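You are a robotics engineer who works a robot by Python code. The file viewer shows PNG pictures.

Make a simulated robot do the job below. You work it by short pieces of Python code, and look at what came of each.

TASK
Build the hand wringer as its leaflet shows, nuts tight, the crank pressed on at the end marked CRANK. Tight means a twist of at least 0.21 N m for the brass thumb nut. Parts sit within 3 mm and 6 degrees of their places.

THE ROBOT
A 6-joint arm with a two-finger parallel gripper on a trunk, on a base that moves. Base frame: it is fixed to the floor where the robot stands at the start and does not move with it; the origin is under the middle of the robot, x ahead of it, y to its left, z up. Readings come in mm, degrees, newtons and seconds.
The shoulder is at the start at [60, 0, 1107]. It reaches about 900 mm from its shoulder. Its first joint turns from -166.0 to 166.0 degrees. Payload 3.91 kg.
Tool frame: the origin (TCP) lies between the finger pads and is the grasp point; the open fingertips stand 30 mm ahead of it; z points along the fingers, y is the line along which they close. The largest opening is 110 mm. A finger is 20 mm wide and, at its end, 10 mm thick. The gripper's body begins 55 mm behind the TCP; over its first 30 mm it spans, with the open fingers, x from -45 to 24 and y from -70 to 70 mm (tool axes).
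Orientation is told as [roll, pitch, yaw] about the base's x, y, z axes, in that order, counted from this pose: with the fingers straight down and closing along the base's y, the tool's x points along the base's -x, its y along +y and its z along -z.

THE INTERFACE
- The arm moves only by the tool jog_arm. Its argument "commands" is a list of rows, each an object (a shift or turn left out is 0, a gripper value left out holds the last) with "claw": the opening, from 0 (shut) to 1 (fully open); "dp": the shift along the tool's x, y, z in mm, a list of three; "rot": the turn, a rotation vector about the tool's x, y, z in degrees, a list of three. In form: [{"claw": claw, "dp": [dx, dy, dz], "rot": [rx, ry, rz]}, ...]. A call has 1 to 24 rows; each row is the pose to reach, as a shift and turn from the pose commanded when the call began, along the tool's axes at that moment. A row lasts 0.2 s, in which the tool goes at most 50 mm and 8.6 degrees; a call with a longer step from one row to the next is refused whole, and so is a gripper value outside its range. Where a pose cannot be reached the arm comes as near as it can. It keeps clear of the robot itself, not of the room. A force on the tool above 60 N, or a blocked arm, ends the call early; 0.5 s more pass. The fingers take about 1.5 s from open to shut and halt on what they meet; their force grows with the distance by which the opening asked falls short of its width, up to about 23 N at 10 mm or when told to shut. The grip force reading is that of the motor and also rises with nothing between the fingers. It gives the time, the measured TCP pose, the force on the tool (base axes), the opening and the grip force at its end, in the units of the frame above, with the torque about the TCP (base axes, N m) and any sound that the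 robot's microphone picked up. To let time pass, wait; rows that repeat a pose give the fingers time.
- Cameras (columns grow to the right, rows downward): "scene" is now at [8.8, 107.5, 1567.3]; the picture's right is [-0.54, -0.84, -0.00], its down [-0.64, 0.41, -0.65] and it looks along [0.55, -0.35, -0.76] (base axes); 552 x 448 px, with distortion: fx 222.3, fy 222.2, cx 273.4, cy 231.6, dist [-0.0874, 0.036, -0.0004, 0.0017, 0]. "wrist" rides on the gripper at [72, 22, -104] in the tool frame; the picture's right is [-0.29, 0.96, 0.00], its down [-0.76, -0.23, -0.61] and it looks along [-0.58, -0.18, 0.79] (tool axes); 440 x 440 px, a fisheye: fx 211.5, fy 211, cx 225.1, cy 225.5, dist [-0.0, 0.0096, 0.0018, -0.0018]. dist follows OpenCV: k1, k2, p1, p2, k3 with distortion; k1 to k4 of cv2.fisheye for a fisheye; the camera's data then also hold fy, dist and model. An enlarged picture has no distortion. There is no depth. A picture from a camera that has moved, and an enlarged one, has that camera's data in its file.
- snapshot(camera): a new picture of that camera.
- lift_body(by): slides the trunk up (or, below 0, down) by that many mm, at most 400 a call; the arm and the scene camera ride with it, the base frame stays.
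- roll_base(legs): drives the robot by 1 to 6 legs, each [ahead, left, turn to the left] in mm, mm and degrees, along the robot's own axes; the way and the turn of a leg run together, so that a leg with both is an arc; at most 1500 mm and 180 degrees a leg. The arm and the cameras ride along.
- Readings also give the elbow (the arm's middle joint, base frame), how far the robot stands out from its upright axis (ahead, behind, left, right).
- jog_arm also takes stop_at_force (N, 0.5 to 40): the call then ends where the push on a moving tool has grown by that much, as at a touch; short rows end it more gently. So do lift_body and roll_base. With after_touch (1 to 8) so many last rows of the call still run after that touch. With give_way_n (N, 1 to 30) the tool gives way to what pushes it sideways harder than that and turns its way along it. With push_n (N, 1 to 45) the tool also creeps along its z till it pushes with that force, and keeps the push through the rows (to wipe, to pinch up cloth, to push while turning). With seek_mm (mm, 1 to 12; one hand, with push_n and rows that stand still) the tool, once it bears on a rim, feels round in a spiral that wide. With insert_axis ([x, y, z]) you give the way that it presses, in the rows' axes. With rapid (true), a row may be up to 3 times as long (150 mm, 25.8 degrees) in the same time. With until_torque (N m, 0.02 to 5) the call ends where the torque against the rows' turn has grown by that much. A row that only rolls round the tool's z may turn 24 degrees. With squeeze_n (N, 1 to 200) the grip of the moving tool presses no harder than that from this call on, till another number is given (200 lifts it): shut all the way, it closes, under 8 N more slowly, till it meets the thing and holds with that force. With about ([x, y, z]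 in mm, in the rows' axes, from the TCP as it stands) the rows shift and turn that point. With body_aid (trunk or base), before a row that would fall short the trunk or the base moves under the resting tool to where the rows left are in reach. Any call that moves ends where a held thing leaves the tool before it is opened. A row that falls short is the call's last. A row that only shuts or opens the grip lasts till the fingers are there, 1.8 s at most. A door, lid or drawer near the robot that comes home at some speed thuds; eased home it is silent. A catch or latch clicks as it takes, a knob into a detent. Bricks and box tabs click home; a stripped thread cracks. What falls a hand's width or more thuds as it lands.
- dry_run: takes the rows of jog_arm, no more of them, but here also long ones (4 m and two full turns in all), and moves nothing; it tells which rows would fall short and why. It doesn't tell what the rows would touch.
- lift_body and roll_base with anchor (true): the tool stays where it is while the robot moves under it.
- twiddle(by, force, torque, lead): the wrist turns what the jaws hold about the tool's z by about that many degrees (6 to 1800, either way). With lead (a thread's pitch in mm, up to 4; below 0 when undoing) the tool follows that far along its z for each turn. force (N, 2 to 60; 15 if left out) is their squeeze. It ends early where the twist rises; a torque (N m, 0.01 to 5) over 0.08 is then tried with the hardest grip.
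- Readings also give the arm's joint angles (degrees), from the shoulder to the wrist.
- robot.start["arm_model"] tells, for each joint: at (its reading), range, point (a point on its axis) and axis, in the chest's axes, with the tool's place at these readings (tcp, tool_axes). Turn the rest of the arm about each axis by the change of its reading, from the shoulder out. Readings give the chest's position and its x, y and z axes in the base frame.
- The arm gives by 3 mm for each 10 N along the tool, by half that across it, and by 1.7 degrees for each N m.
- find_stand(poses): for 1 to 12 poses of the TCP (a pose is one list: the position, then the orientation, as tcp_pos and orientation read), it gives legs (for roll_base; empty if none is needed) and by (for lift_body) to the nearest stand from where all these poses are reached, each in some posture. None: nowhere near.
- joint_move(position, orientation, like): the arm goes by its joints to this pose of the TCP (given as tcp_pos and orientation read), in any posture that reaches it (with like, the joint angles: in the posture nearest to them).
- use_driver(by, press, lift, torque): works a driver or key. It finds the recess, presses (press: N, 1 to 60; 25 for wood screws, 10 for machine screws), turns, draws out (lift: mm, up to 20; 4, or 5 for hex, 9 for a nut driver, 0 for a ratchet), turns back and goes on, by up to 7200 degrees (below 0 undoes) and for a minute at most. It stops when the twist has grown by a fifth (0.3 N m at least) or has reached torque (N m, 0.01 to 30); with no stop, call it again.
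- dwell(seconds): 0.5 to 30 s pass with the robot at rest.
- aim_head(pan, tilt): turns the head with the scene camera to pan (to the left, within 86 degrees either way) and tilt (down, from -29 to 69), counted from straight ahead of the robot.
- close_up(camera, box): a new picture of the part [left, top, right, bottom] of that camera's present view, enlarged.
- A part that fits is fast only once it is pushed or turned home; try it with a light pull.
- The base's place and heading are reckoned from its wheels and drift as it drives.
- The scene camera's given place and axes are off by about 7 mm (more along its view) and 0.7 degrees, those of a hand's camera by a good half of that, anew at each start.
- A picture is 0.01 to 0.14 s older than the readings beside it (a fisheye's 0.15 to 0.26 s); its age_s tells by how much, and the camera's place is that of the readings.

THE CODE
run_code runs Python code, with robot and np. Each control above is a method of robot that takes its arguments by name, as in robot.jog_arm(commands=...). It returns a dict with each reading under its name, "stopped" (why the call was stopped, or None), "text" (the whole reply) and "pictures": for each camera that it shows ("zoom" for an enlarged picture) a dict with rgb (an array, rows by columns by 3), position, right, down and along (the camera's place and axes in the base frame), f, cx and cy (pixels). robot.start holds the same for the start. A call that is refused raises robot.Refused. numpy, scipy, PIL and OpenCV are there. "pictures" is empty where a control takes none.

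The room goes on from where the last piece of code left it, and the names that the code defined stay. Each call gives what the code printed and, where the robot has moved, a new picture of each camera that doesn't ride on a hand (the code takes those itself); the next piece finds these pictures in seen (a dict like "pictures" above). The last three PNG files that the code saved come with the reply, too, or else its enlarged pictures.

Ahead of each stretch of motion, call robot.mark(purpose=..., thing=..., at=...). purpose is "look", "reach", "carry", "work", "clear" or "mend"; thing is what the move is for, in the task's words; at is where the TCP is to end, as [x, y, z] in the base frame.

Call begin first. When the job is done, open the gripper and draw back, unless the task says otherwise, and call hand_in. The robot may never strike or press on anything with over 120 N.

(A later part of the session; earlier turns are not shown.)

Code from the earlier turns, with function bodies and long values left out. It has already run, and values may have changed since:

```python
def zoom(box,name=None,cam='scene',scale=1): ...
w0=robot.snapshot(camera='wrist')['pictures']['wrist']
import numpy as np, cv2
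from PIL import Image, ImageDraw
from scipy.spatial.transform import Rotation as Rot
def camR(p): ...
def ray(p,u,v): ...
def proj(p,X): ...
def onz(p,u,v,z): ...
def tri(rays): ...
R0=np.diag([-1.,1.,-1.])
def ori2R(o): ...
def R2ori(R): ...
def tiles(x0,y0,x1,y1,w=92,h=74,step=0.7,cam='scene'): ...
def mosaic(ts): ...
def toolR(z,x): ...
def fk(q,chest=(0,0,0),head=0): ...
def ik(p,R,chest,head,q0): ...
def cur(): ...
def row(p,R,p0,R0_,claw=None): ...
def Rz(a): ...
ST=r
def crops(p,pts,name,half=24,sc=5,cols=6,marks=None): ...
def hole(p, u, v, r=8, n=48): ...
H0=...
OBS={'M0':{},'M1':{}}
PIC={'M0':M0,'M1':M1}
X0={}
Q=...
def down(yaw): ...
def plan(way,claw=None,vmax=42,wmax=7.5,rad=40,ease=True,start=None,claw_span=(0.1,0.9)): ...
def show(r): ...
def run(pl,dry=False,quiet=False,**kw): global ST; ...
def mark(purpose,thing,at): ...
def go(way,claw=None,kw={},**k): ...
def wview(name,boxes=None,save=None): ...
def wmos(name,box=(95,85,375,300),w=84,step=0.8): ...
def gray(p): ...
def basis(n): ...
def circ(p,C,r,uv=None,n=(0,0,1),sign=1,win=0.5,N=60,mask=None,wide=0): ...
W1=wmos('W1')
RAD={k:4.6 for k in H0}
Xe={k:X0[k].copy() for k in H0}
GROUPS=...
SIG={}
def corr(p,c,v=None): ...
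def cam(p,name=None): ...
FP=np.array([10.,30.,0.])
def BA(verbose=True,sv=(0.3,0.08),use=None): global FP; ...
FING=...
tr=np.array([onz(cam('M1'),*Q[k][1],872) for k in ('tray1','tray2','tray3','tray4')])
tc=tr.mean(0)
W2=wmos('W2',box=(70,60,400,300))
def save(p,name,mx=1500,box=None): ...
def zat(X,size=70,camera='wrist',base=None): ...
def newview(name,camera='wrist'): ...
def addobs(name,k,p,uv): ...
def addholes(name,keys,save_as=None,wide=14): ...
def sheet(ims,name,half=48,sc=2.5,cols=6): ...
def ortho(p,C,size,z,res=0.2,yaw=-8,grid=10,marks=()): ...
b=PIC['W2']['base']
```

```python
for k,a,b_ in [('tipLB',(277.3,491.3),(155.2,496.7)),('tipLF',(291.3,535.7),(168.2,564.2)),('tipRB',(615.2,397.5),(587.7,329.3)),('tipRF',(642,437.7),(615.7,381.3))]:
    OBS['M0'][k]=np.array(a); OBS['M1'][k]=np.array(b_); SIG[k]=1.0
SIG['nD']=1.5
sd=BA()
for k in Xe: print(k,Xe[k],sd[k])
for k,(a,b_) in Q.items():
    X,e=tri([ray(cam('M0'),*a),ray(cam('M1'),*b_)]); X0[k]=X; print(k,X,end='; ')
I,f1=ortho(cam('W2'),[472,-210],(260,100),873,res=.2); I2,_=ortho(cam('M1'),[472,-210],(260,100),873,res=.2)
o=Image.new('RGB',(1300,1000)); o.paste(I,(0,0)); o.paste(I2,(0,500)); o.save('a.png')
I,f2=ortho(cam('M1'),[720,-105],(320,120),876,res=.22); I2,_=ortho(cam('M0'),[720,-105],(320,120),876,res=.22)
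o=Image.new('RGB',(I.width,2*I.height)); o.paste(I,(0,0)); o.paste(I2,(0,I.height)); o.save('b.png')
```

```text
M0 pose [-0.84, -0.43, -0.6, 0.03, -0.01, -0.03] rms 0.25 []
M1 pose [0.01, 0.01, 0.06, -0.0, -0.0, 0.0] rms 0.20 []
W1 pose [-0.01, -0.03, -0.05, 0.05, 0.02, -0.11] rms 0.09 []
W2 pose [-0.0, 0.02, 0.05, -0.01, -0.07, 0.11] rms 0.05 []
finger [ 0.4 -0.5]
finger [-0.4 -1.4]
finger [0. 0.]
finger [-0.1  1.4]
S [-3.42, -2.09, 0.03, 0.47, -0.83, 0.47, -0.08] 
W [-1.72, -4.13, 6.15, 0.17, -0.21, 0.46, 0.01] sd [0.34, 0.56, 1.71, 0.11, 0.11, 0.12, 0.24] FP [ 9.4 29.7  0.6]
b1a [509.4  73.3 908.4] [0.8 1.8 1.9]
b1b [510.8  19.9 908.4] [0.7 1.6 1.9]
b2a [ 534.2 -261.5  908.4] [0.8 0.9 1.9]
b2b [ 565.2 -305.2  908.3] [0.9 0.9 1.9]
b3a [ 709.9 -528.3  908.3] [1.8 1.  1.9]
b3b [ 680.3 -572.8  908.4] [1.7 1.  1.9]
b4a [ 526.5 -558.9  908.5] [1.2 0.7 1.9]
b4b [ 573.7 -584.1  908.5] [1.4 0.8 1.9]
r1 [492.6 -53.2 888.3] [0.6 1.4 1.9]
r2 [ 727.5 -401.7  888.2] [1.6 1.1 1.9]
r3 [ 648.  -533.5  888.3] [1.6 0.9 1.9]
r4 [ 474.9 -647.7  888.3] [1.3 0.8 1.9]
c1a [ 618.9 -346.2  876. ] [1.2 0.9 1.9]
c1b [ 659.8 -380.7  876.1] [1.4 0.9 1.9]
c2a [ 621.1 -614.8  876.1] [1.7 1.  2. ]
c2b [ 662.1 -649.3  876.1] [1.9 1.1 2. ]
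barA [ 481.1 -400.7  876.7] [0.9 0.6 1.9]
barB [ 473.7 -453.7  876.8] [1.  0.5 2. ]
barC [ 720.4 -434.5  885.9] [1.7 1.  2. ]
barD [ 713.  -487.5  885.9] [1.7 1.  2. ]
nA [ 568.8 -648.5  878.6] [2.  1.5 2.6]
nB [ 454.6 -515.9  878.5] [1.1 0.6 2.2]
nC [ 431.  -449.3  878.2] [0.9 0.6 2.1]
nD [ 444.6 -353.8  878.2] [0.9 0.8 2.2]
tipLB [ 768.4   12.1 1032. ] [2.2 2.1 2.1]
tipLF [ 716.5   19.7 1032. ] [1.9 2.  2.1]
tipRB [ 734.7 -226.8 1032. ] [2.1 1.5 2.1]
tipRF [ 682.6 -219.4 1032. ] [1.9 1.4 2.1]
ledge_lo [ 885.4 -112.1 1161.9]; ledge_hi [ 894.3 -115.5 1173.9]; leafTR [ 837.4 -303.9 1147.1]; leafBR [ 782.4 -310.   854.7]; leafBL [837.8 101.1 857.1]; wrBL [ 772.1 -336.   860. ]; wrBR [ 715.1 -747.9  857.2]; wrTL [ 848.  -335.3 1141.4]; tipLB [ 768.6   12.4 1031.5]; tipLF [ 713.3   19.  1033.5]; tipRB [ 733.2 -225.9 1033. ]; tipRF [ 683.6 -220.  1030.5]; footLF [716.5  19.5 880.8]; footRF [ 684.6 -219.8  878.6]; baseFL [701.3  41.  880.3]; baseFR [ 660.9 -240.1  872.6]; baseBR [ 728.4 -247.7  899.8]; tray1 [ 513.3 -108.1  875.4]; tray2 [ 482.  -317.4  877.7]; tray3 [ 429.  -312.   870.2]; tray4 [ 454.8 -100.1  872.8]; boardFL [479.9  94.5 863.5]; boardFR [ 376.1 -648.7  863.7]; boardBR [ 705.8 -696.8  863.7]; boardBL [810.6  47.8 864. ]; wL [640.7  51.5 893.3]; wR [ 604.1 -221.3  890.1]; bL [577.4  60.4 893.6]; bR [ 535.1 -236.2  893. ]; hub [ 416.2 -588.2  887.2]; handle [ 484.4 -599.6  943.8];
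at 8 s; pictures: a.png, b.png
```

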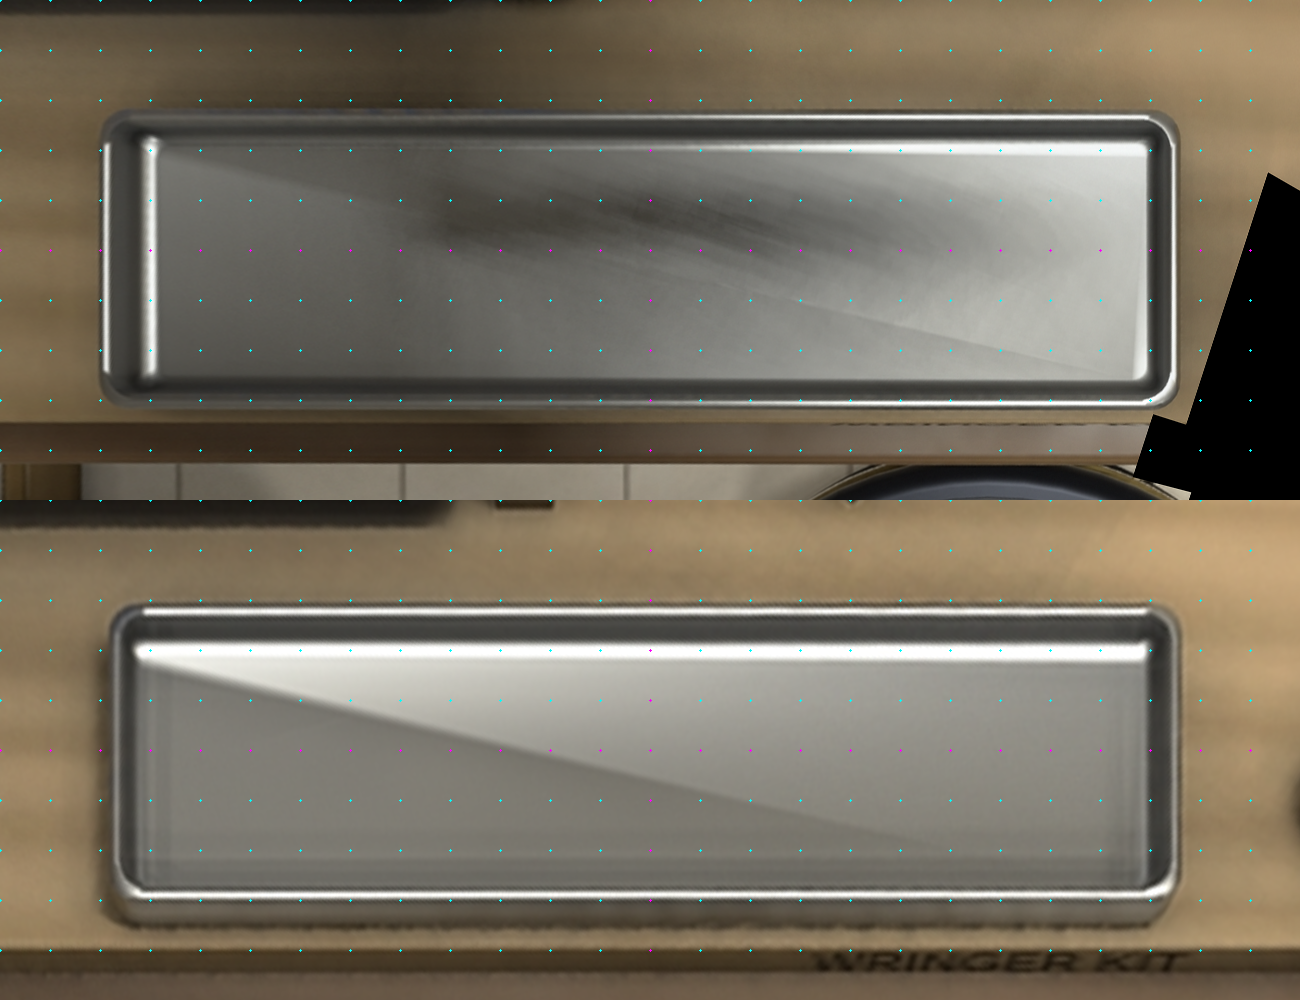

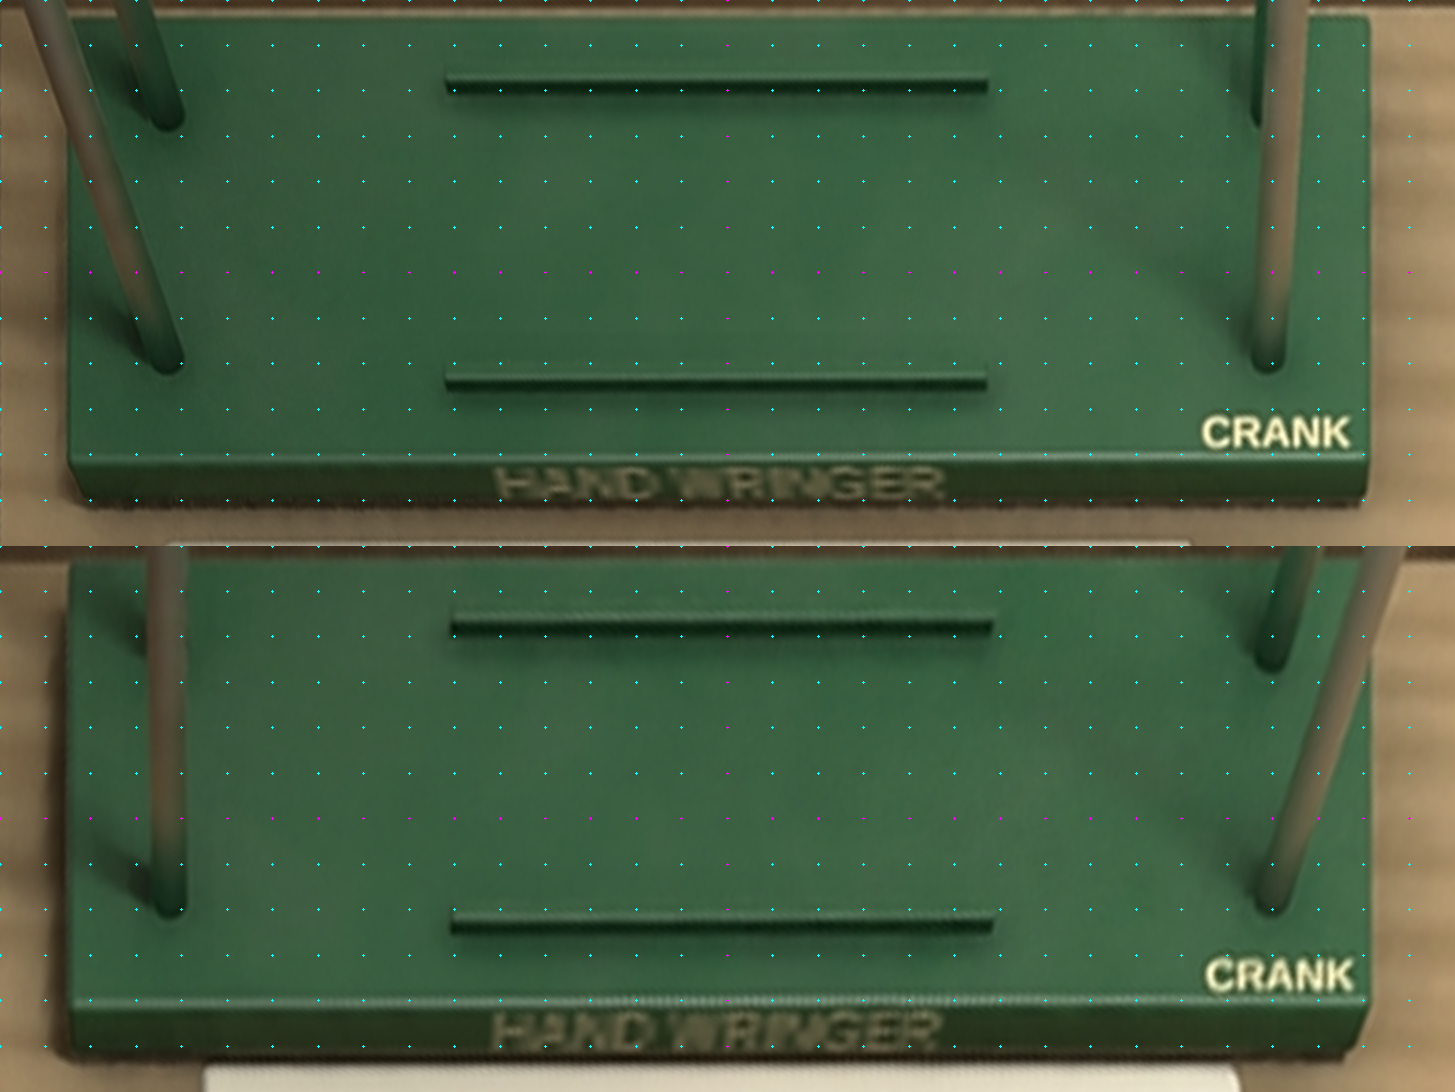

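```python
t,R=cur(); ims=[]; ZF={}
for sx,sy in [(1,-1),(-1,-1),(1,1),(-1,1)]:
    X=t+R@[sx*FP[0],sy*(ST['opening']/2+FP[2]),FP[1]]
    p=zat(X,60); ZF[(sx,sy)]=p; ims.append((f'{sx},{sy}',p,proj(cam(p),X)))
sheet(ims,'a.png',half=40,sc=4,cols=4)
# block 2 and cap 1, base corners seen from W2
p=zat((Xe['b2a']+Xe['b2b'])/2-[0,0,20],110); q=cam(p,'W2'); pb2=p
def wire(q,pts,name,sc=2,lines=()):
    im=Image.fromarray(q['rgb']).resize((int(q['rgb'].shape[1]*sc),int(q['rgb'].shape[0]*sc)),Image.BICUBIC); d=ImageDraw.Draw(im)
    for X in pts:
        x,y=(proj(q,X)+.5)*sc-.5; d.ellipse([x-2,y-2,x+2,y+2],outline=(0,255,255))
    for L in lines:
        d.line([tuple((a+.5)*sc-.5) for a in proj(q,L)],fill=(255,0,255))
    if name: im.save(name)
    return im
c=(Xe['b2a']+Xe['b2b'])/2; a=Xe['b2b']-Xe['b2a']; a/=np.linalg.norm(a); b=np.cross([0,0,1],a)
wire(q,[c+i*38*a+j*10*b-[0,0,k] for i in(-1,1) for j in(-1,1) for k in (0,44)],'b.png',sc=2.5)
p=zat(Xe['nD'],80); wire(cam(p,'W2'),[Xe['nD']],'c.png')
```

```text
at 8 s; pictures: a.png, b.png, c.png
```

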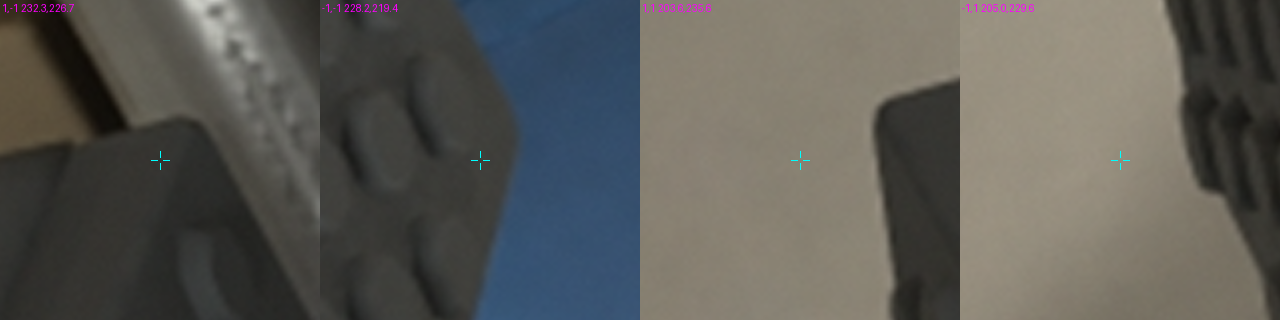

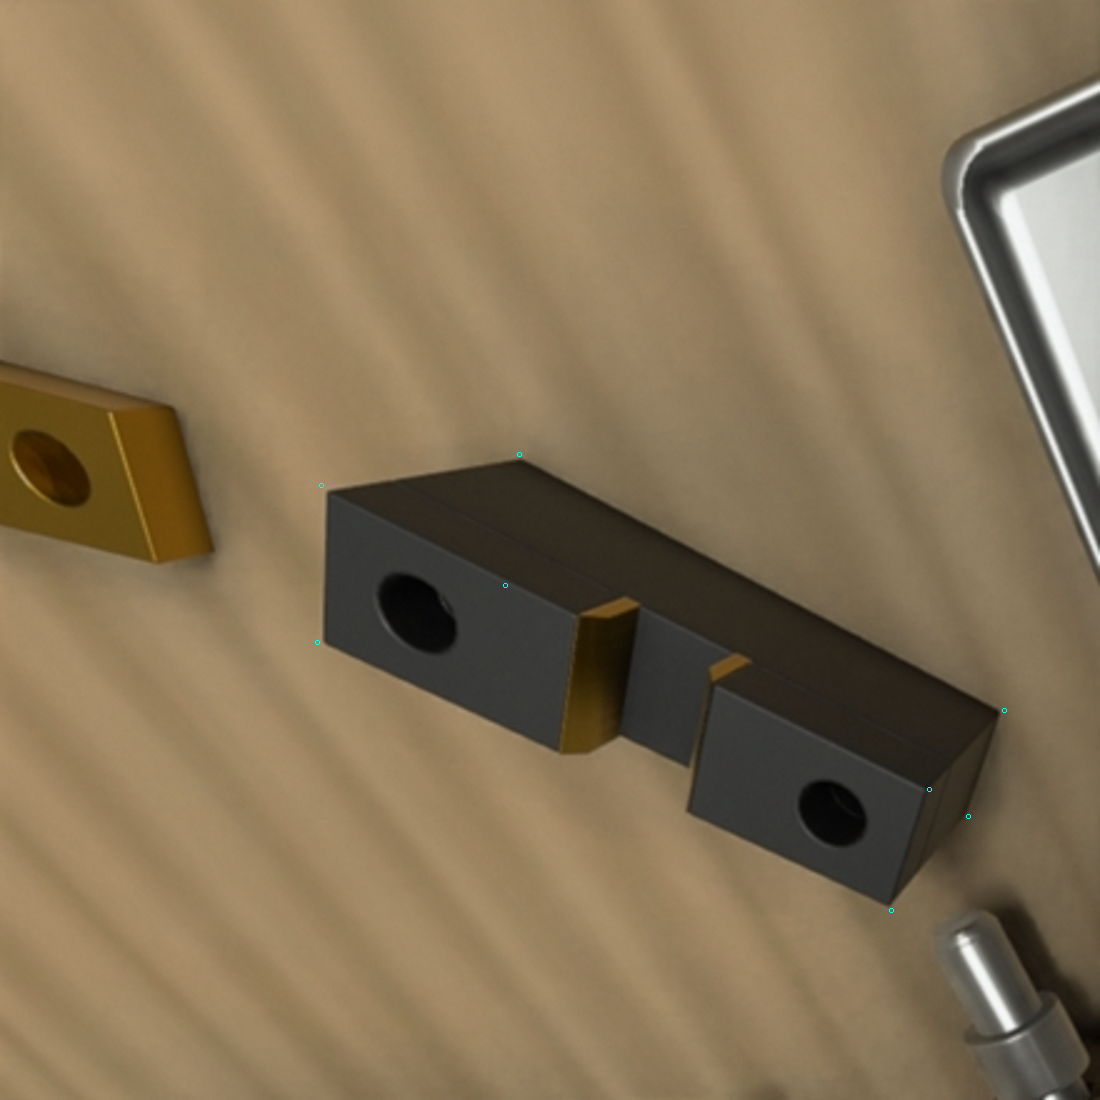

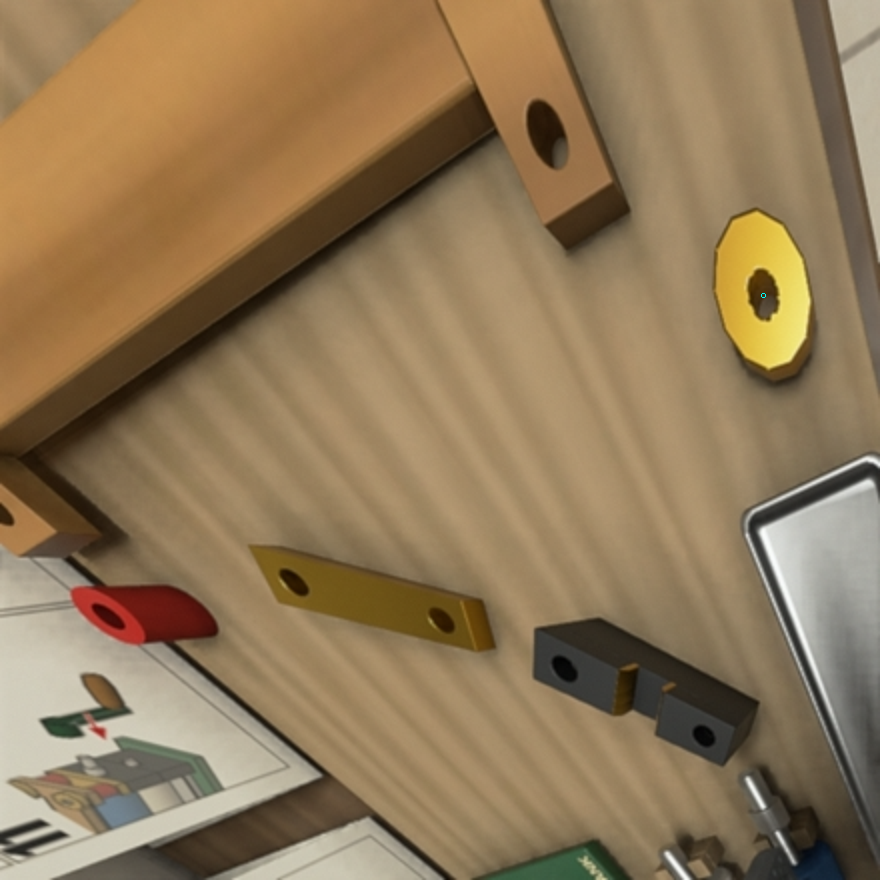

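```python
r=robot.snapshot(camera='wrist'); print(r.keys()); print(r['text'])
for nm,p in (('w0',dict(w0,tcp=(np.array(robot.start['tcp_pos']),ori2R(robot.start['orientation'])))),('W1f',PIC['W1f']),('W1',W1),('W2',W2),('now',dict(r['pictures']['wrist'],tcp=cur()))):
    t,R=p['tcp']; print(nm,(R.T@(p['position']-t)).round(2).tolist(),(R.T@camR(p)).round(4).tolist(),p['position'])
```

```text
dict_keys(['stopped', 'text', 'taken', 'pictures'])
taken
w0 [73.12, 21.6, -104.13] [[-0.2899, -0.761, -0.5804], [0.9571, -0.2305, -0.1759], [0.0001, -0.6065, 0.7951]] [-114.8 -373.1 1274.9]
W1f [72.7, 20.83, -103.32] [[-0.2911, -0.7601, -0.581], [0.9567, -0.2315, -0.1764], [-0.0004, -0.6072, 0.7946]] [ 356.2 -501.1 1212.6]
W1 [72.7, 20.83, -103.32] [[-0.2911, -0.7601, -0.581], [0.9567, -0.2315, -0.1764], [-0.0004, -0.6072, 0.7946]] [ 356.2 -501.1 1212.6]
W2 [73.97, 22.37, -103.67] [[-0.2893, -0.7594, -0.5828], [0.9572, -0.2305, -0.1749], [-0.0015, -0.6084, 0.7936]] [ 439.1 -277.4 1093.6]
now [73.97, 22.37, -103.67] [[-0.2893, -0.7594, -0.5828], [0.9572, -0.2305, -0.1749], [-0.0015, -0.6084, 0.7936]] [ 439.1 -277.4 1093.6]
at 8 s; pictures: none, as the robot has not moved
```

```python
RCT=R0.T@camR(w0); PCT=np.array([72.3,21.9,-104.0])
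def tcp_of(p):
    R=camR(p)@RCT.T; return np.array(p['position'])-R@PCT,R
rd1=W1['tcp']; t1=tcp_of(W1); t2=tcp_of(W2)
print(t1[0],R2ori(t1[1]).round(2).tolist(),t2[0],R2ori(t2[1]).round(2).tolist())
tg=np.array([tc[0],tc[1],990]); pred=t1[0]+t1[1]@rd1[1].T@(tg-rd1[0]); print('pred',pred,R2ori(t1[1]@rd1[1].T@down(81.5)).round(2).tolist())
TRUE=[None]
def refresh():
    TRUE[0]=tcp_of(robot.snapshot(camera='wrist')['pictures']['wrist']); return TRUE[0]
def cur(): return TRUE[0]
refresh()
for v in ('W1','W2','W1f'): PIC[v]['tcp']=tcp_of(PIC[v])
PIC['W2']['base']['tcp']=cur()
for (sx,sy),(du,dv) in {(1,-1):(7,-9),(-1,-1):(9,-7),(1,1):(19,-13),(-1,1):(16,-15)}.items():
    p=ZF[(sx,sy)]; uv=[c for k,pp,c in ims if k==f'{sx},{sy}'][0]+[du,dv]
    FING.append(('W2',sx,sy,78.8,(uv-[p['cx'],p['cy']])/p['f']*W2['f']+[W2['cx'],W2['cy']]))
sd=BA(sv=(0.15,0.04))
for k in Xe: print(k,Xe[k],end='; ')
```

```text
[ 430.7 -490.9 1108.4] [-0.19, 0.24, 25.03] [ 471.7 -209.3  989.5] [0.05, 0.04, 81.24]
pred [ 471.9 -210.8  989.2] [0.04, 0.02, 81.43]
M0 pose [-0.2, 0.01, -0.65, 0.03, -0.02, -0.04] rms 0.26 []
M1 pose [0.02, 0.01, 0.06, -0.0, -0.0, -0.0] rms 0.21 []
W1 pose [0.02, -0.0, 0.01, 0.03, 0.01, -0.08] rms 0.12 []
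W2 pose [-0.02, -0.0, -0.01, -0.01, -0.03, 0.06] rms 0.07 []
finger [-0.2  0.3]
finger [-1.1 -1.2]
finger [-0.2 -0.8]
finger [-0.1  0. ]
finger [1.1 0.5]
finger [ 0.2 -0.3]
finger [-1.  -0.3]
finger [0.6 1.6]
S [-5.18, -3.0, -0.04, 0.42, -0.65, 0.57, -0.04] 
W [-2.78, -4.48, 6.46, 0.24, -0.28, 0.62, 0.01] sd [0.26, 0.51, 1.53, 0.09, 0.09, 0.1, 0.23] FP [ 9.4 29.7  0.8]
b1a [511.1  72.7 907.5]; b1b [512.4  19.3 907.5]; b2a [ 534.9 -262.5  907.6]; b2b [ 565.8 -306.3  907.4]; b3a [ 709.7 -530.1  907.4]; b3b [ 680.  -574.6  907.5]; b4a [ 526.3 -560.3  907.5]; b4b [ 573.4 -585.6  907.6]; r1 [494.  -53.8 887.3]; r2 [ 727.6 -403.5  887.1]; r3 [ 647.8 -535.2  887.3]; r4 [ 474.4 -649.1  887.4]; c1a [ 619.3 -347.6  875.1]; c1b [ 660.  -382.3  875.1]; c2a [ 620.6 -616.5  875.1]; c2b [ 661.5 -651.1  875.1]; barA [ 481.2 -401.8  875.8]; barB [ 473.7 -454.8  875.9]; barC [ 720.6 -436.3  884.9]; barD [ 713.  -489.3  884.9]; nA [ 568.1 -649.9  877.8]; nB [ 454.4 -517.1  877.6]; nC [ 431.  -450.4  877.3]; nD [ 444.9 -354.7  877.3]; tipLB [ 770.3   10.5 1030.9]; tipLF [ 718.4   18.3 1030.9]; tipRB [ 735.9 -228.4 1030.9]; tipRF [ 683.8 -220.9 1030.9];
at 8 s; pictures: none, as the robot has not moved
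```

```python
_run=run
def run(pl,dry=False,quiet=False,**kw):
    r=_run(pl,dry=dry,quiet=True,**kw)
    if not dry:
        refresh()
        if not quiet: report(r,pl[-1])
    return r
def report(r,tgt=None):
    t,R=cur(); s='t %.1f tcp %s ori %s'%(r['time_s'],t.round(1).tolist(),R2ori(R).round(2).tolist())
    if tgt is not None: s+=' err %s %s'%((t-tgt[0]).round(1).tolist(),Rot.from_matrix(R@tgt[1].T).as_rotvec(degrees=True).round(2).tolist())
    print(s,'F',r['force'],'T',r['wrist_torque'],'open',r['opening'],'grip',r['grasp_force'],'stop:',r['stopped'],'q',[round(a) for a in r['joint angles']],'trunk',r['trunk travel left (down, up)'][1])
    known=('time_s','tcp_pos','orientation','force:','wrist_torque','opening','grasp_force','joint angles','elbow','trunk travel','robot x','stands out','chest','head pan','joints allow')
    for l in r['text'].split('\n'):
        if not l.startswith(known): print('   >',l)
def grip(c,**kw):
    global ST
    r=robot.jog_arm(commands=[{'claw':float(c)}],**kw); ST=r; refresh(); report(r); return r
I,f1=ortho(cam('W2'),[471.2,-209.8],(260,100),875,res=.2); I.save('a.png')
TR=np.array([471.2,-209.8,898.7])
mark('reach','drip tray',TR)
r=go([(TR+[0,0,45],down(82)),(TR+[0,0,12],down(82))],claw=0.64,vmax=[35,20],rad=10)
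b=newview('W3'); Image.fromarray(b['rgb']).resize((880,880),Image.LANCZOS).save('b.png')
addholes('W3',['b2a','b2b','c1a','nD','r2'])
I,_=ortho(cam(b),TR,(260,100),875,res=.2,marks=[cur()[0]]); I.save('c.png')
```

```text
t 9.4 tcp [471.1, -210.1, 911.2] ori [-0.21, -0.29, 82.09] err [-0.1, -0.3, 0.5] [0.26, -0.25, 0.09] F [-0.6, -0.2, -0.1] T [0.03, 0.01, 0.03] open 69.7 grip 0.1 stop: None q [-9, 36, 0, 114, 1, 31, -82] trunk 43.0
b2a d [12.2  2.3] r 4.53 e 0.30
b2b d [16.8  5.7] r 4.41 e 0.15
c1a d [8.4 3.5] r 4.42 e 0.10
nD d [-3.8  7.7] r 2.43 e 2.34
r2 out
at 9 s; pictures: scene, a.png, b.png, c.png
```

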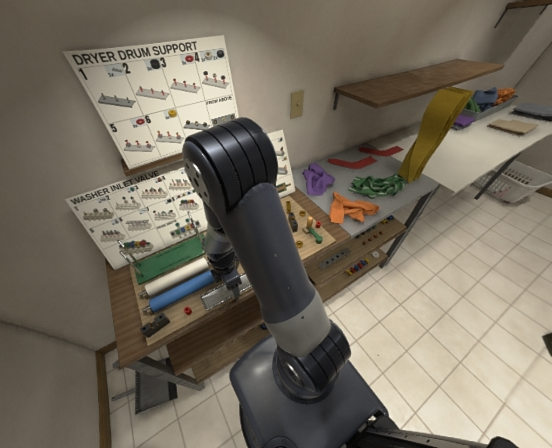

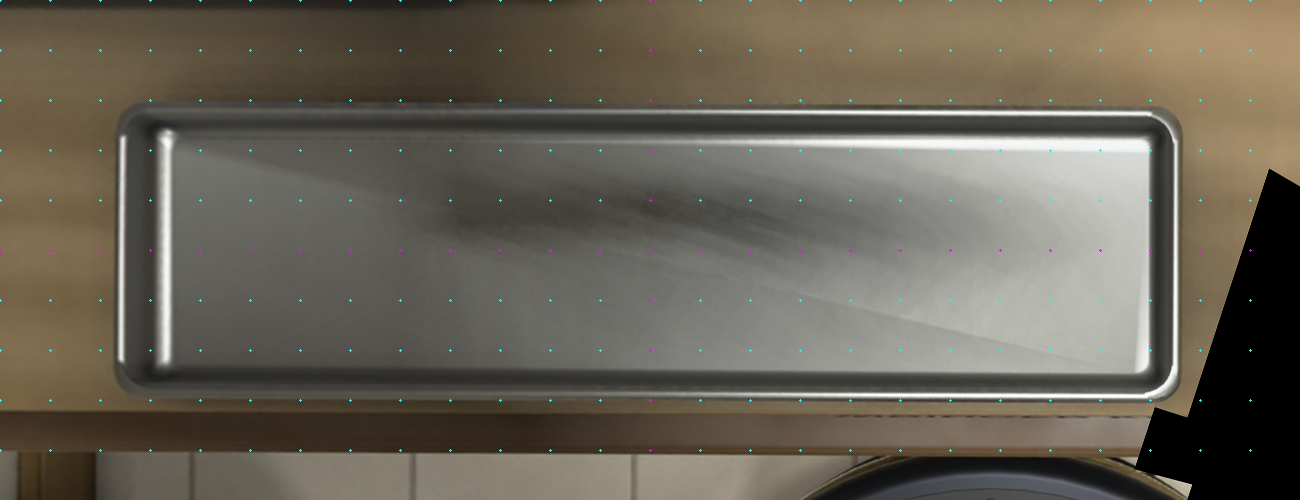

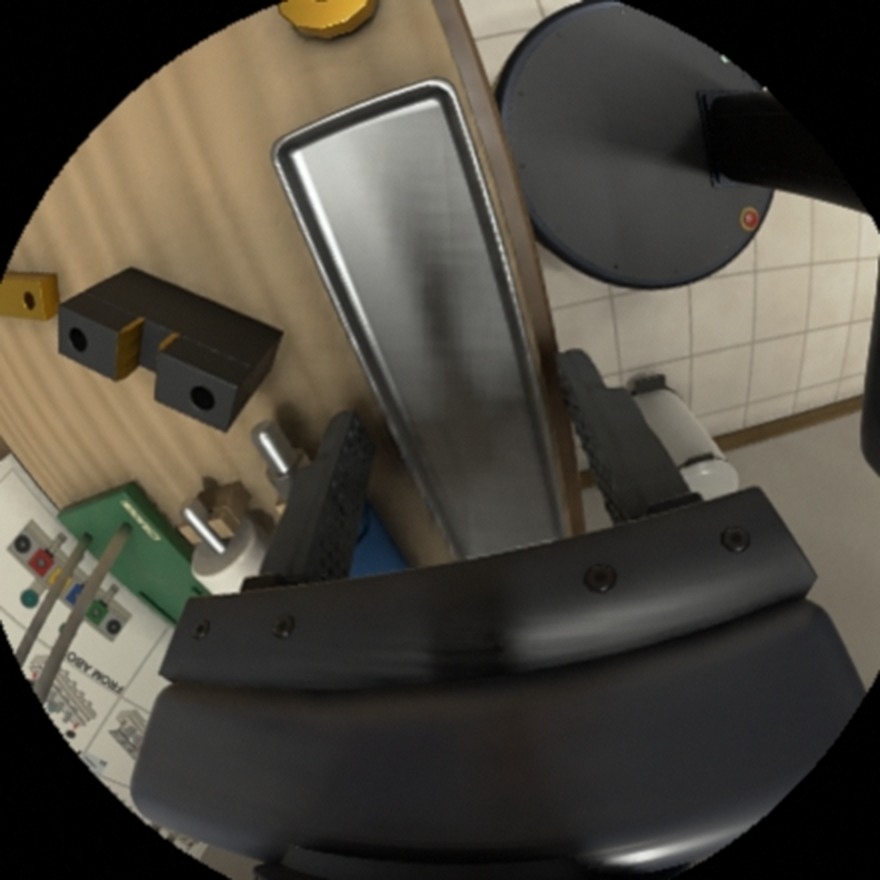

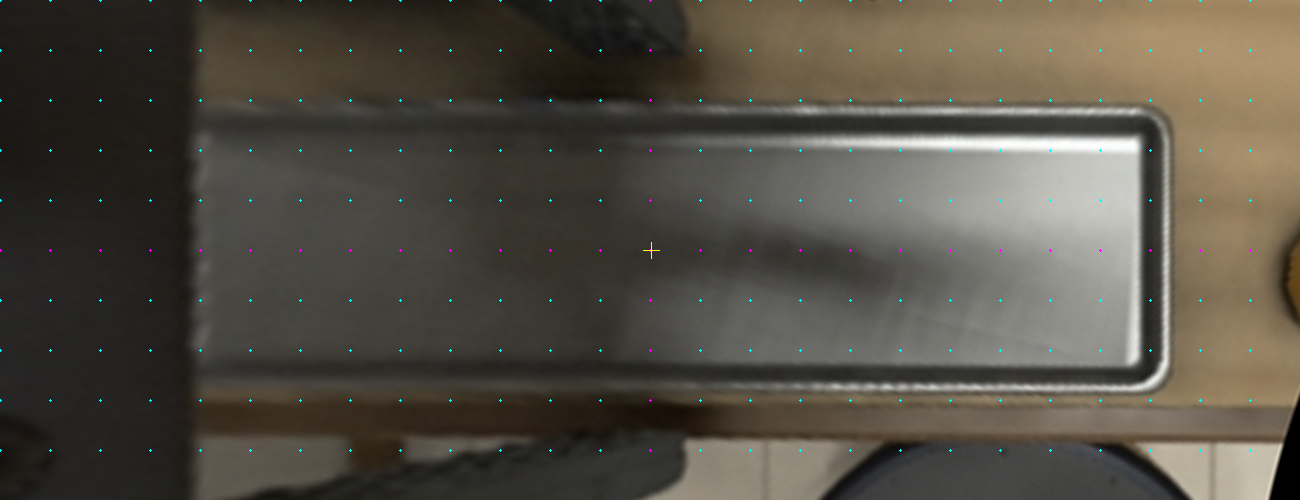

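```python
sd=BA(sv=(0.15,0.04))
for k in Xe: print(k,Xe[k],end='; ')
print()
I,_=ortho(cam(PIC['W3']['base'],'W3'),TR,(260,80),875,res=.2,marks=[cur()[0]]); I2,_=ortho(cam('W2'),TR,(260,80),875,res=.2); I3,_=ortho(cam('M1'),TR,(260,80),875,res=.2)
o=Image.new('RGB',(1300,1200)); o.paste(I,(0,0)); o.paste(I2,(0,400)); o.paste(I3,(0,800)); o.save('a.png')
```

```text
M0 pose [-2.09, 1.86, -0.26, 0.01, -0.01, -0.03] rms 0.26 []
M1 pose [0.01, 0.0, 0.03, 0.0, -0.0, 0.0] rms 0.20 []
W1 pose [-0.04, -0.06, 0.01, 0.02, 0.02, -0.05] rms 0.10 []
W2 pose [0.08, 0.45, -0.44, 0.02, -0.01, 0.22] rms 0.36 [('b2b', [1.0, 0.5])]
W3 pose [-0.04, -0.25, 0.39, -0.02, -0.03, -0.02] rms 0.22 []
finger [-0.3 -1.2]
finger [-1.3 -2.6]
finger [0.9 0.4]
finger [0.5 1.2]
finger [ 1.4 -0.7]
finger [ 0.4 -1.3]
finger [-0.6  0.5]
finger [0.7 2.4]
S [-2.17, -2.17, -3.18, 0.45, -0.97, 0.43, -0.06] 
W [-2.79, -5.09, 6.44, 0.0, -0.26, 0.41, 0.42] sd [0.25, 0.51, 1.45, 0.08, 0.09, 0.09, 0.25] FP [ 9.3 29.7  0.6]
b1a [511.   76.9 904.9]; b1b [512.6  23.1 904.9]; b2a [ 536.6 -261.   904.9]; b2b [ 568.1 -304.9  904.5]; b3a [ 714.2 -529.5  904.9]; b3b [ 684.5 -574.5  904.9]; b4a [ 529.2 -560.6  905. ]; b4b [ 576.8 -585.9  905. ]; r1 [494.2 -50.7 885. ]; r2 [ 731.7 -402.   884.6]; r3 [ 651.7 -534.8  884.8]; r4 [ 477.2 -650.1  884.9]; c1a [ 622.2 -346.2  872.2]; c1b [ 663.5 -380.9  872.2]; c2a [ 624.7 -616.9  872.2]; c2b [ 666.2 -651.6  872.2]; barA [ 483.1 -401.5  873.1]; barB [ 475.8 -454.7  873.1]; barC [ 724.8 -435.   882.1]; barD [ 717.4 -488.4  882.2]; nA [ 572.  -650.8  874.9]; nB [ 456.6 -517.4  875. ]; nC [ 432.7 -450.4  874.5]; nD [ 446.4 -354.2  874.3]; tipLB [ 772.6   15.5 1029.7]; tipLF [ 720.2   23.1 1029.7]; tipRB [ 738.8 -225.6 1029.7]; tipRF [ 686.2 -218.3 1029.7];
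at 9 s; pictures: a.png
```

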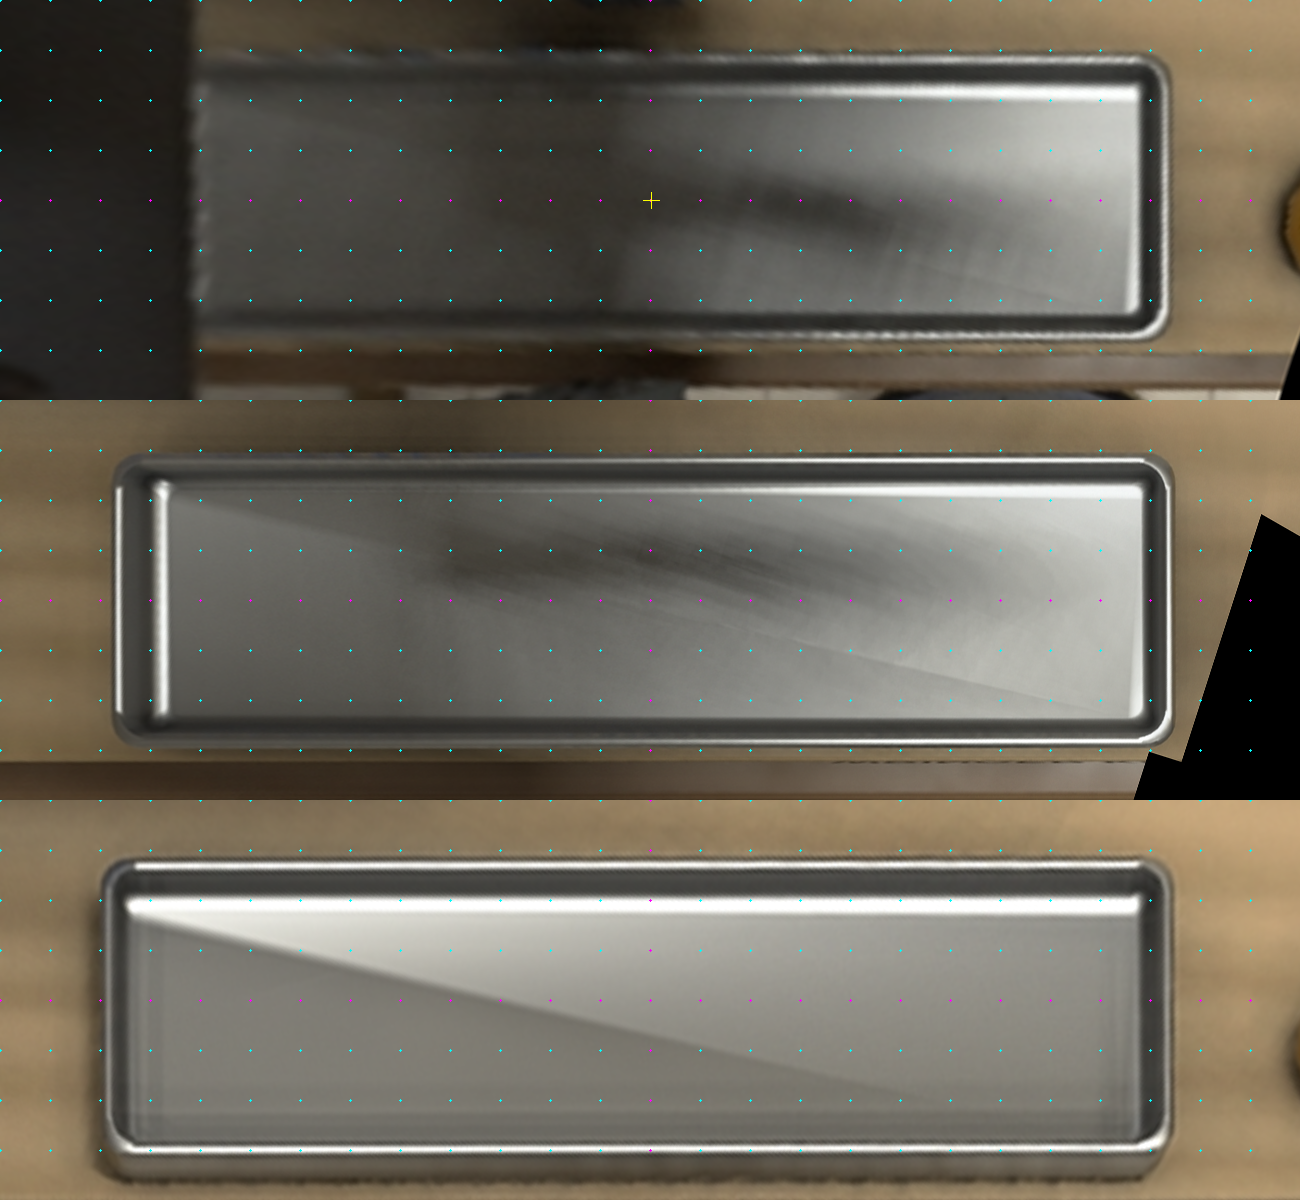

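```python
sd=BA(sv=(0.6,0.15)); print(Xe['b2a'],Xe['b2b'],sd['b2a'],Xe['tipRF'])
UP=np.array([np.cos(np.radians(-8)),np.sin(np.radians(-8)),0]); RT=np.array([UP[1],-UP[0],0]); Z=np.array([0,0,1.])
TR=np.array([471.2,-209.8,897.7])-1.8*RT
pl=plan([(TR,down(82))],vmax=8)
pl.append((TR,down(82),0.0))
r=run(pl)
print(r['text'])
```

```text
M0 pose [-0.98, 1.98, -0.41, 0.01, -0.01, -0.03] rms 0.25 []
M1 pose [0.01, 0.0, 0.04, 0.0, -0.0, 0.0] rms 0.19 []
W1 pose [-0.1, -0.34, -0.23, 0.05, 0.03, -0.16] rms 0.08 []
W2 pose [0.54, 0.76, -0.82, -0.05, -0.12, 0.13] rms 0.16 []
W3 pose [-0.45, -0.36, 1.3, 0.06, -0.02, 0.05] rms 0.11 []
finger [-0.2 -0.5]
finger [-1. -2.]
finger [ 0.3 -0.2]
finger [0.1 0.7]
finger [ 1.1 -0. ]
finger [ 0.2 -0.8]
finger [-0.8  0.1]
finger [0.7 2. ]
S [-3.2, -1.35, -3.23, 0.52, -0.85, 0.62, -0.14] 
W [-2.69, -5.06, 6.19, 0.0, -0.3, 0.53, 0.14] sd [0.37, 0.58, 1.59, 0.14, 0.13, 0.11, 0.25] FP [ 9.4 29.7  0.8]
[ 536.7 -261.3  905.4] [ 568.  -305.4  905.2] [0.9 0.9 1.9] [ 686.3 -219.2 1030.5]
t 11.0 tcp [473.6, -207.5, 897.3] ori [0.39, 0.2, 82.19] err [2.1, 0.5, -0.4] [-0.15, 0.41, 0.19] F [0.4, 0.1, 0.7] T [-0.01, 0.0, -0.02] open 59.6 grip 22.5 stop: None q [-9, 38, 0, 113, 0, 29, -80] trunk 43.0
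time_s: 11.0
tcp_pos: [473.1, -206.2, 898.5]
orientation: [0.4, 0.2, 82.2]
force: [0.4, 0.1, 0.7]
wrist_torque: [-0.01, 0.0, -0.02]
opening: 59.6
grasp_force: 22.5
joint angles: [-9.4, 38.2, 0.0, 112.8, -0.3, 29.4, -80.1]
elbow: [336.8, -213.2, 1410.2]
joints allow a turn about the tool's z of: [250.0, -90.0]
trunk travel left (down, up): [-547.0, 43.0]
robot x, y, heading: [76.7, -209.7, -7.5]
stands out: [450.0, 296.0, 296.0, 296.0]
chest position: [76.0, -209.5, 1105.8]
chest axes: [[0.9912, -0.1327, -0.0007], [0.1327, 0.9912, -0.0006], [0.0008, 0.0005, 1.0]]
head pan, tilt: [-32.8, 49.5]
at 11 s; pictures: scene
```

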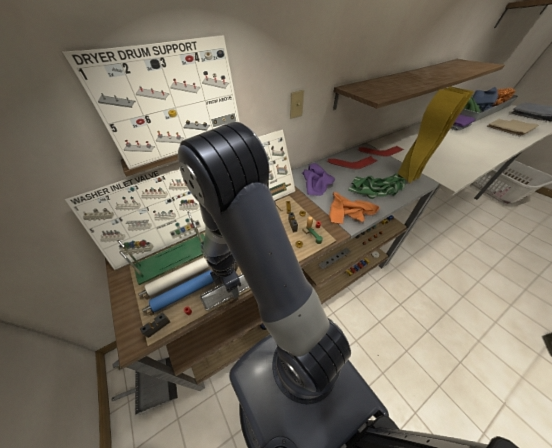

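```python
b=newview('W4'); addholes('W4',['b2a','b2b','c1a'],wide=25)
sd=BA(sv=(0.6,0.15)); print(Xe['b2a'],Xe['b2b'],Xe['tipRF'])
Image.fromarray(b['rgb']).resize((880,880),Image.LANCZOS).save('b.png')
t,R=cur()
m=wmos('tmp',box=(110,20,330,300)); 
I,_=ortho(cam(m),t,(260,80),873,res=.2,marks=[t]); I.save('a.png'); del PIC['tmp'],OBS['tmp']
```

```text
b2a d [0.5 6.2] r 4.67 e 0.33
b2b d [2.6 4.1] r 4.56 e 0.16
c1a d [2.2 1.9] r 4.57 e 0.11
M0 pose [-0.92, 2.12, -0.38, 0.01, -0.0, -0.03] rms 0.24 []
M1 pose [0.01, 0.01, 0.04, 0.0, -0.0, 0.0] rms 0.19 []
W1 pose [-0.09, -0.26, -0.17, 0.08, 0.03, -0.16] rms 0.08 []
W2 pose [0.74, 0.94, -0.75, -0.04, -0.1, 0.13] rms 0.16 []
W3 pose [-0.24, -0.15, 1.38, 0.07, 0.01, 0.05] rms 0.09 []
W4 pose [-0.35, -0.38, -0.13, -0.03, -0.09, 0.01] rms 0.04 []
finger [-0.2 -0.5]
finger [-1. -2.]
finger [ 0.2 -0.1]
finger [0.1 0.7]
finger [1. 0.]
finger [ 0.2 -0.8]
finger [-0.8  0.1]
finger [0.7 2. ]
S [-3.31, -1.41, -3.53, 0.52, -0.85, 0.65, -0.15] 
W [-2.59, -5.11, 6.03, -0.02, -0.33, 0.52, 0.16] sd [0.36, 0.57, 1.58, 0.13, 0.12, 0.11, 0.25] FP [ 9.4 29.7  0.8]
[ 536.8 -261.2  905.6] [ 568.2 -305.3  905.4] [ 686.5 -219.1 1030.7]
at 11 s; pictures: b.png, a.png
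```

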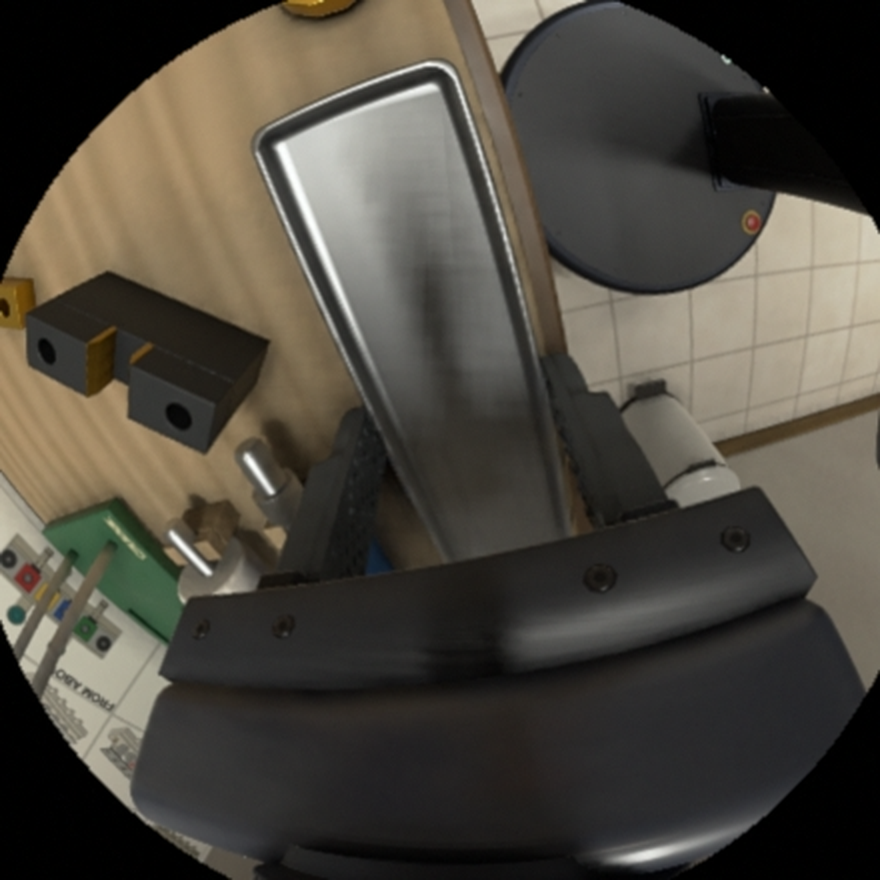

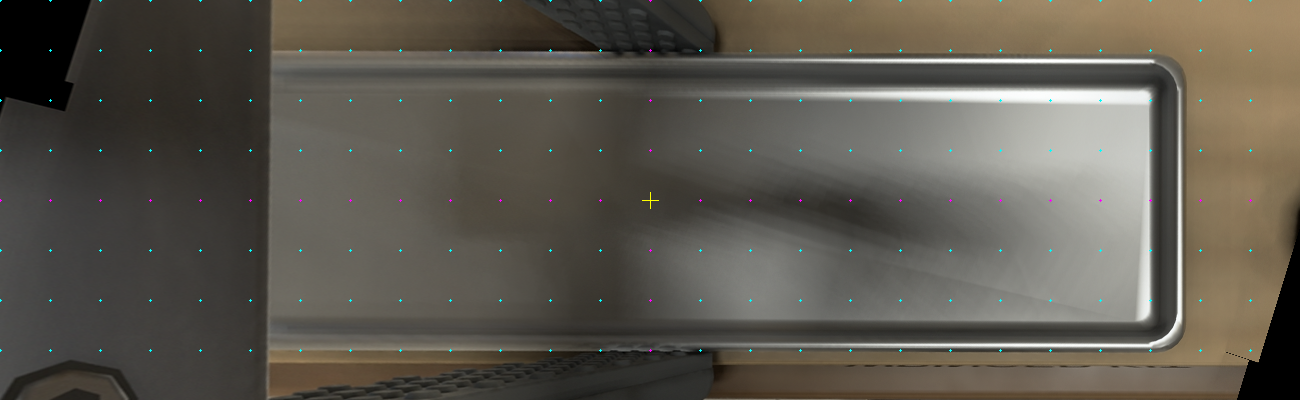

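```python
CMD=[np.array([472.05,-208.1,897.3]),Rot.from_rotvec([-0.17,0.22,0.05],degrees=True).as_matrix()@down(82)]
LOG=[]
_plan=plan
def plan(way,claw=None,**k):
    k.setdefault('start',tuple(CMD)); return _plan(way,claw,**k)
def run(pl,dry=False,quiet=False,**kw):
    global ST
    if dry:
        idx=np.unique(np.linspace(0,len(pl)-1,min(24,len(pl))).round().astype(int))
        return robot.dry_run(commands=[row(pl[i][0],pl[i][1],*CMD) for i in idx])['text']
    n=int(np.ceil(len(pl)/24)); m=int(np.ceil(len(pl)/n))
    for i in range(0,len(pl),m):
        part=pl[i:i+m]
        r=robot.jog_arm(commands=[row(p,R,*CMD,c) for p,R,c in part],**kw); ST=r
        CMD[:]=[part[-1][0].copy(),part[-1][1].copy()]
        if r['stopped']: break
    refresh()
    if not quiet: report(r,CMD)
    t,R=cur(); LOG.append((t-CMD[0],np.array(r['tcp_pos'])-CMD[0],Rot.from_matrix(R@CMD[1].T).as_rotvec(degrees=True)))
    if r['stopped'] or 'push_n' in kw or 'give_way_n' in kw: resync(r)
    return r
def resync(r):
    t,R=cur(); CMD[:]=[(t+np.array(r['tcp_pos']))/2,R]
def wringer():
    T=np.array([Xe[k] for k in ('tipLB','tipLF','tipRB','tipRF')]); c=T.mean(0); a=(T[2]+T[3]-T[0]-T[1]); return c,np.degrees(np.arctan2(a[1],a[0]))+90
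WC,WY=wringer(); print(WC,WY)
tgt=np.array([WC[0],WC[1],876+35.5])
mark('carry','drip tray',tgt)
p=CMD[0]
r=go([([p[0],p[1],975],down(82)),(tgt-125*UP+[0,0,68],down(WY+90)),(tgt+[0,0,60],down(WY+90)),(tgt+[0,0,18],down(WY+90))],vmax=[30,40,35,18],rad=[35,40,25])
b=newview('W5'); Image.fromarray(b['rgb']).resize((880,880),Image.LANCZOS).save('b.png')
```

```text
[ 730.3 -102.3 1030.7] -8.255247801147021
t 14.3 tcp [731.6, -102.9, 928.9] ori [0.15, -0.19, 81.58] err [1.3, -0.6, -0.6] [0.21, 0.12, -0.16] F [-0.4, -0.6, -2.3] T [0.05, -0.04, 0.01] open 59.6 grip 22.9 stop: None q [-18, 63, 0, 51, 0, 66, -71] trunk 43.0
at 14 s; pictures: scene, b.png
```

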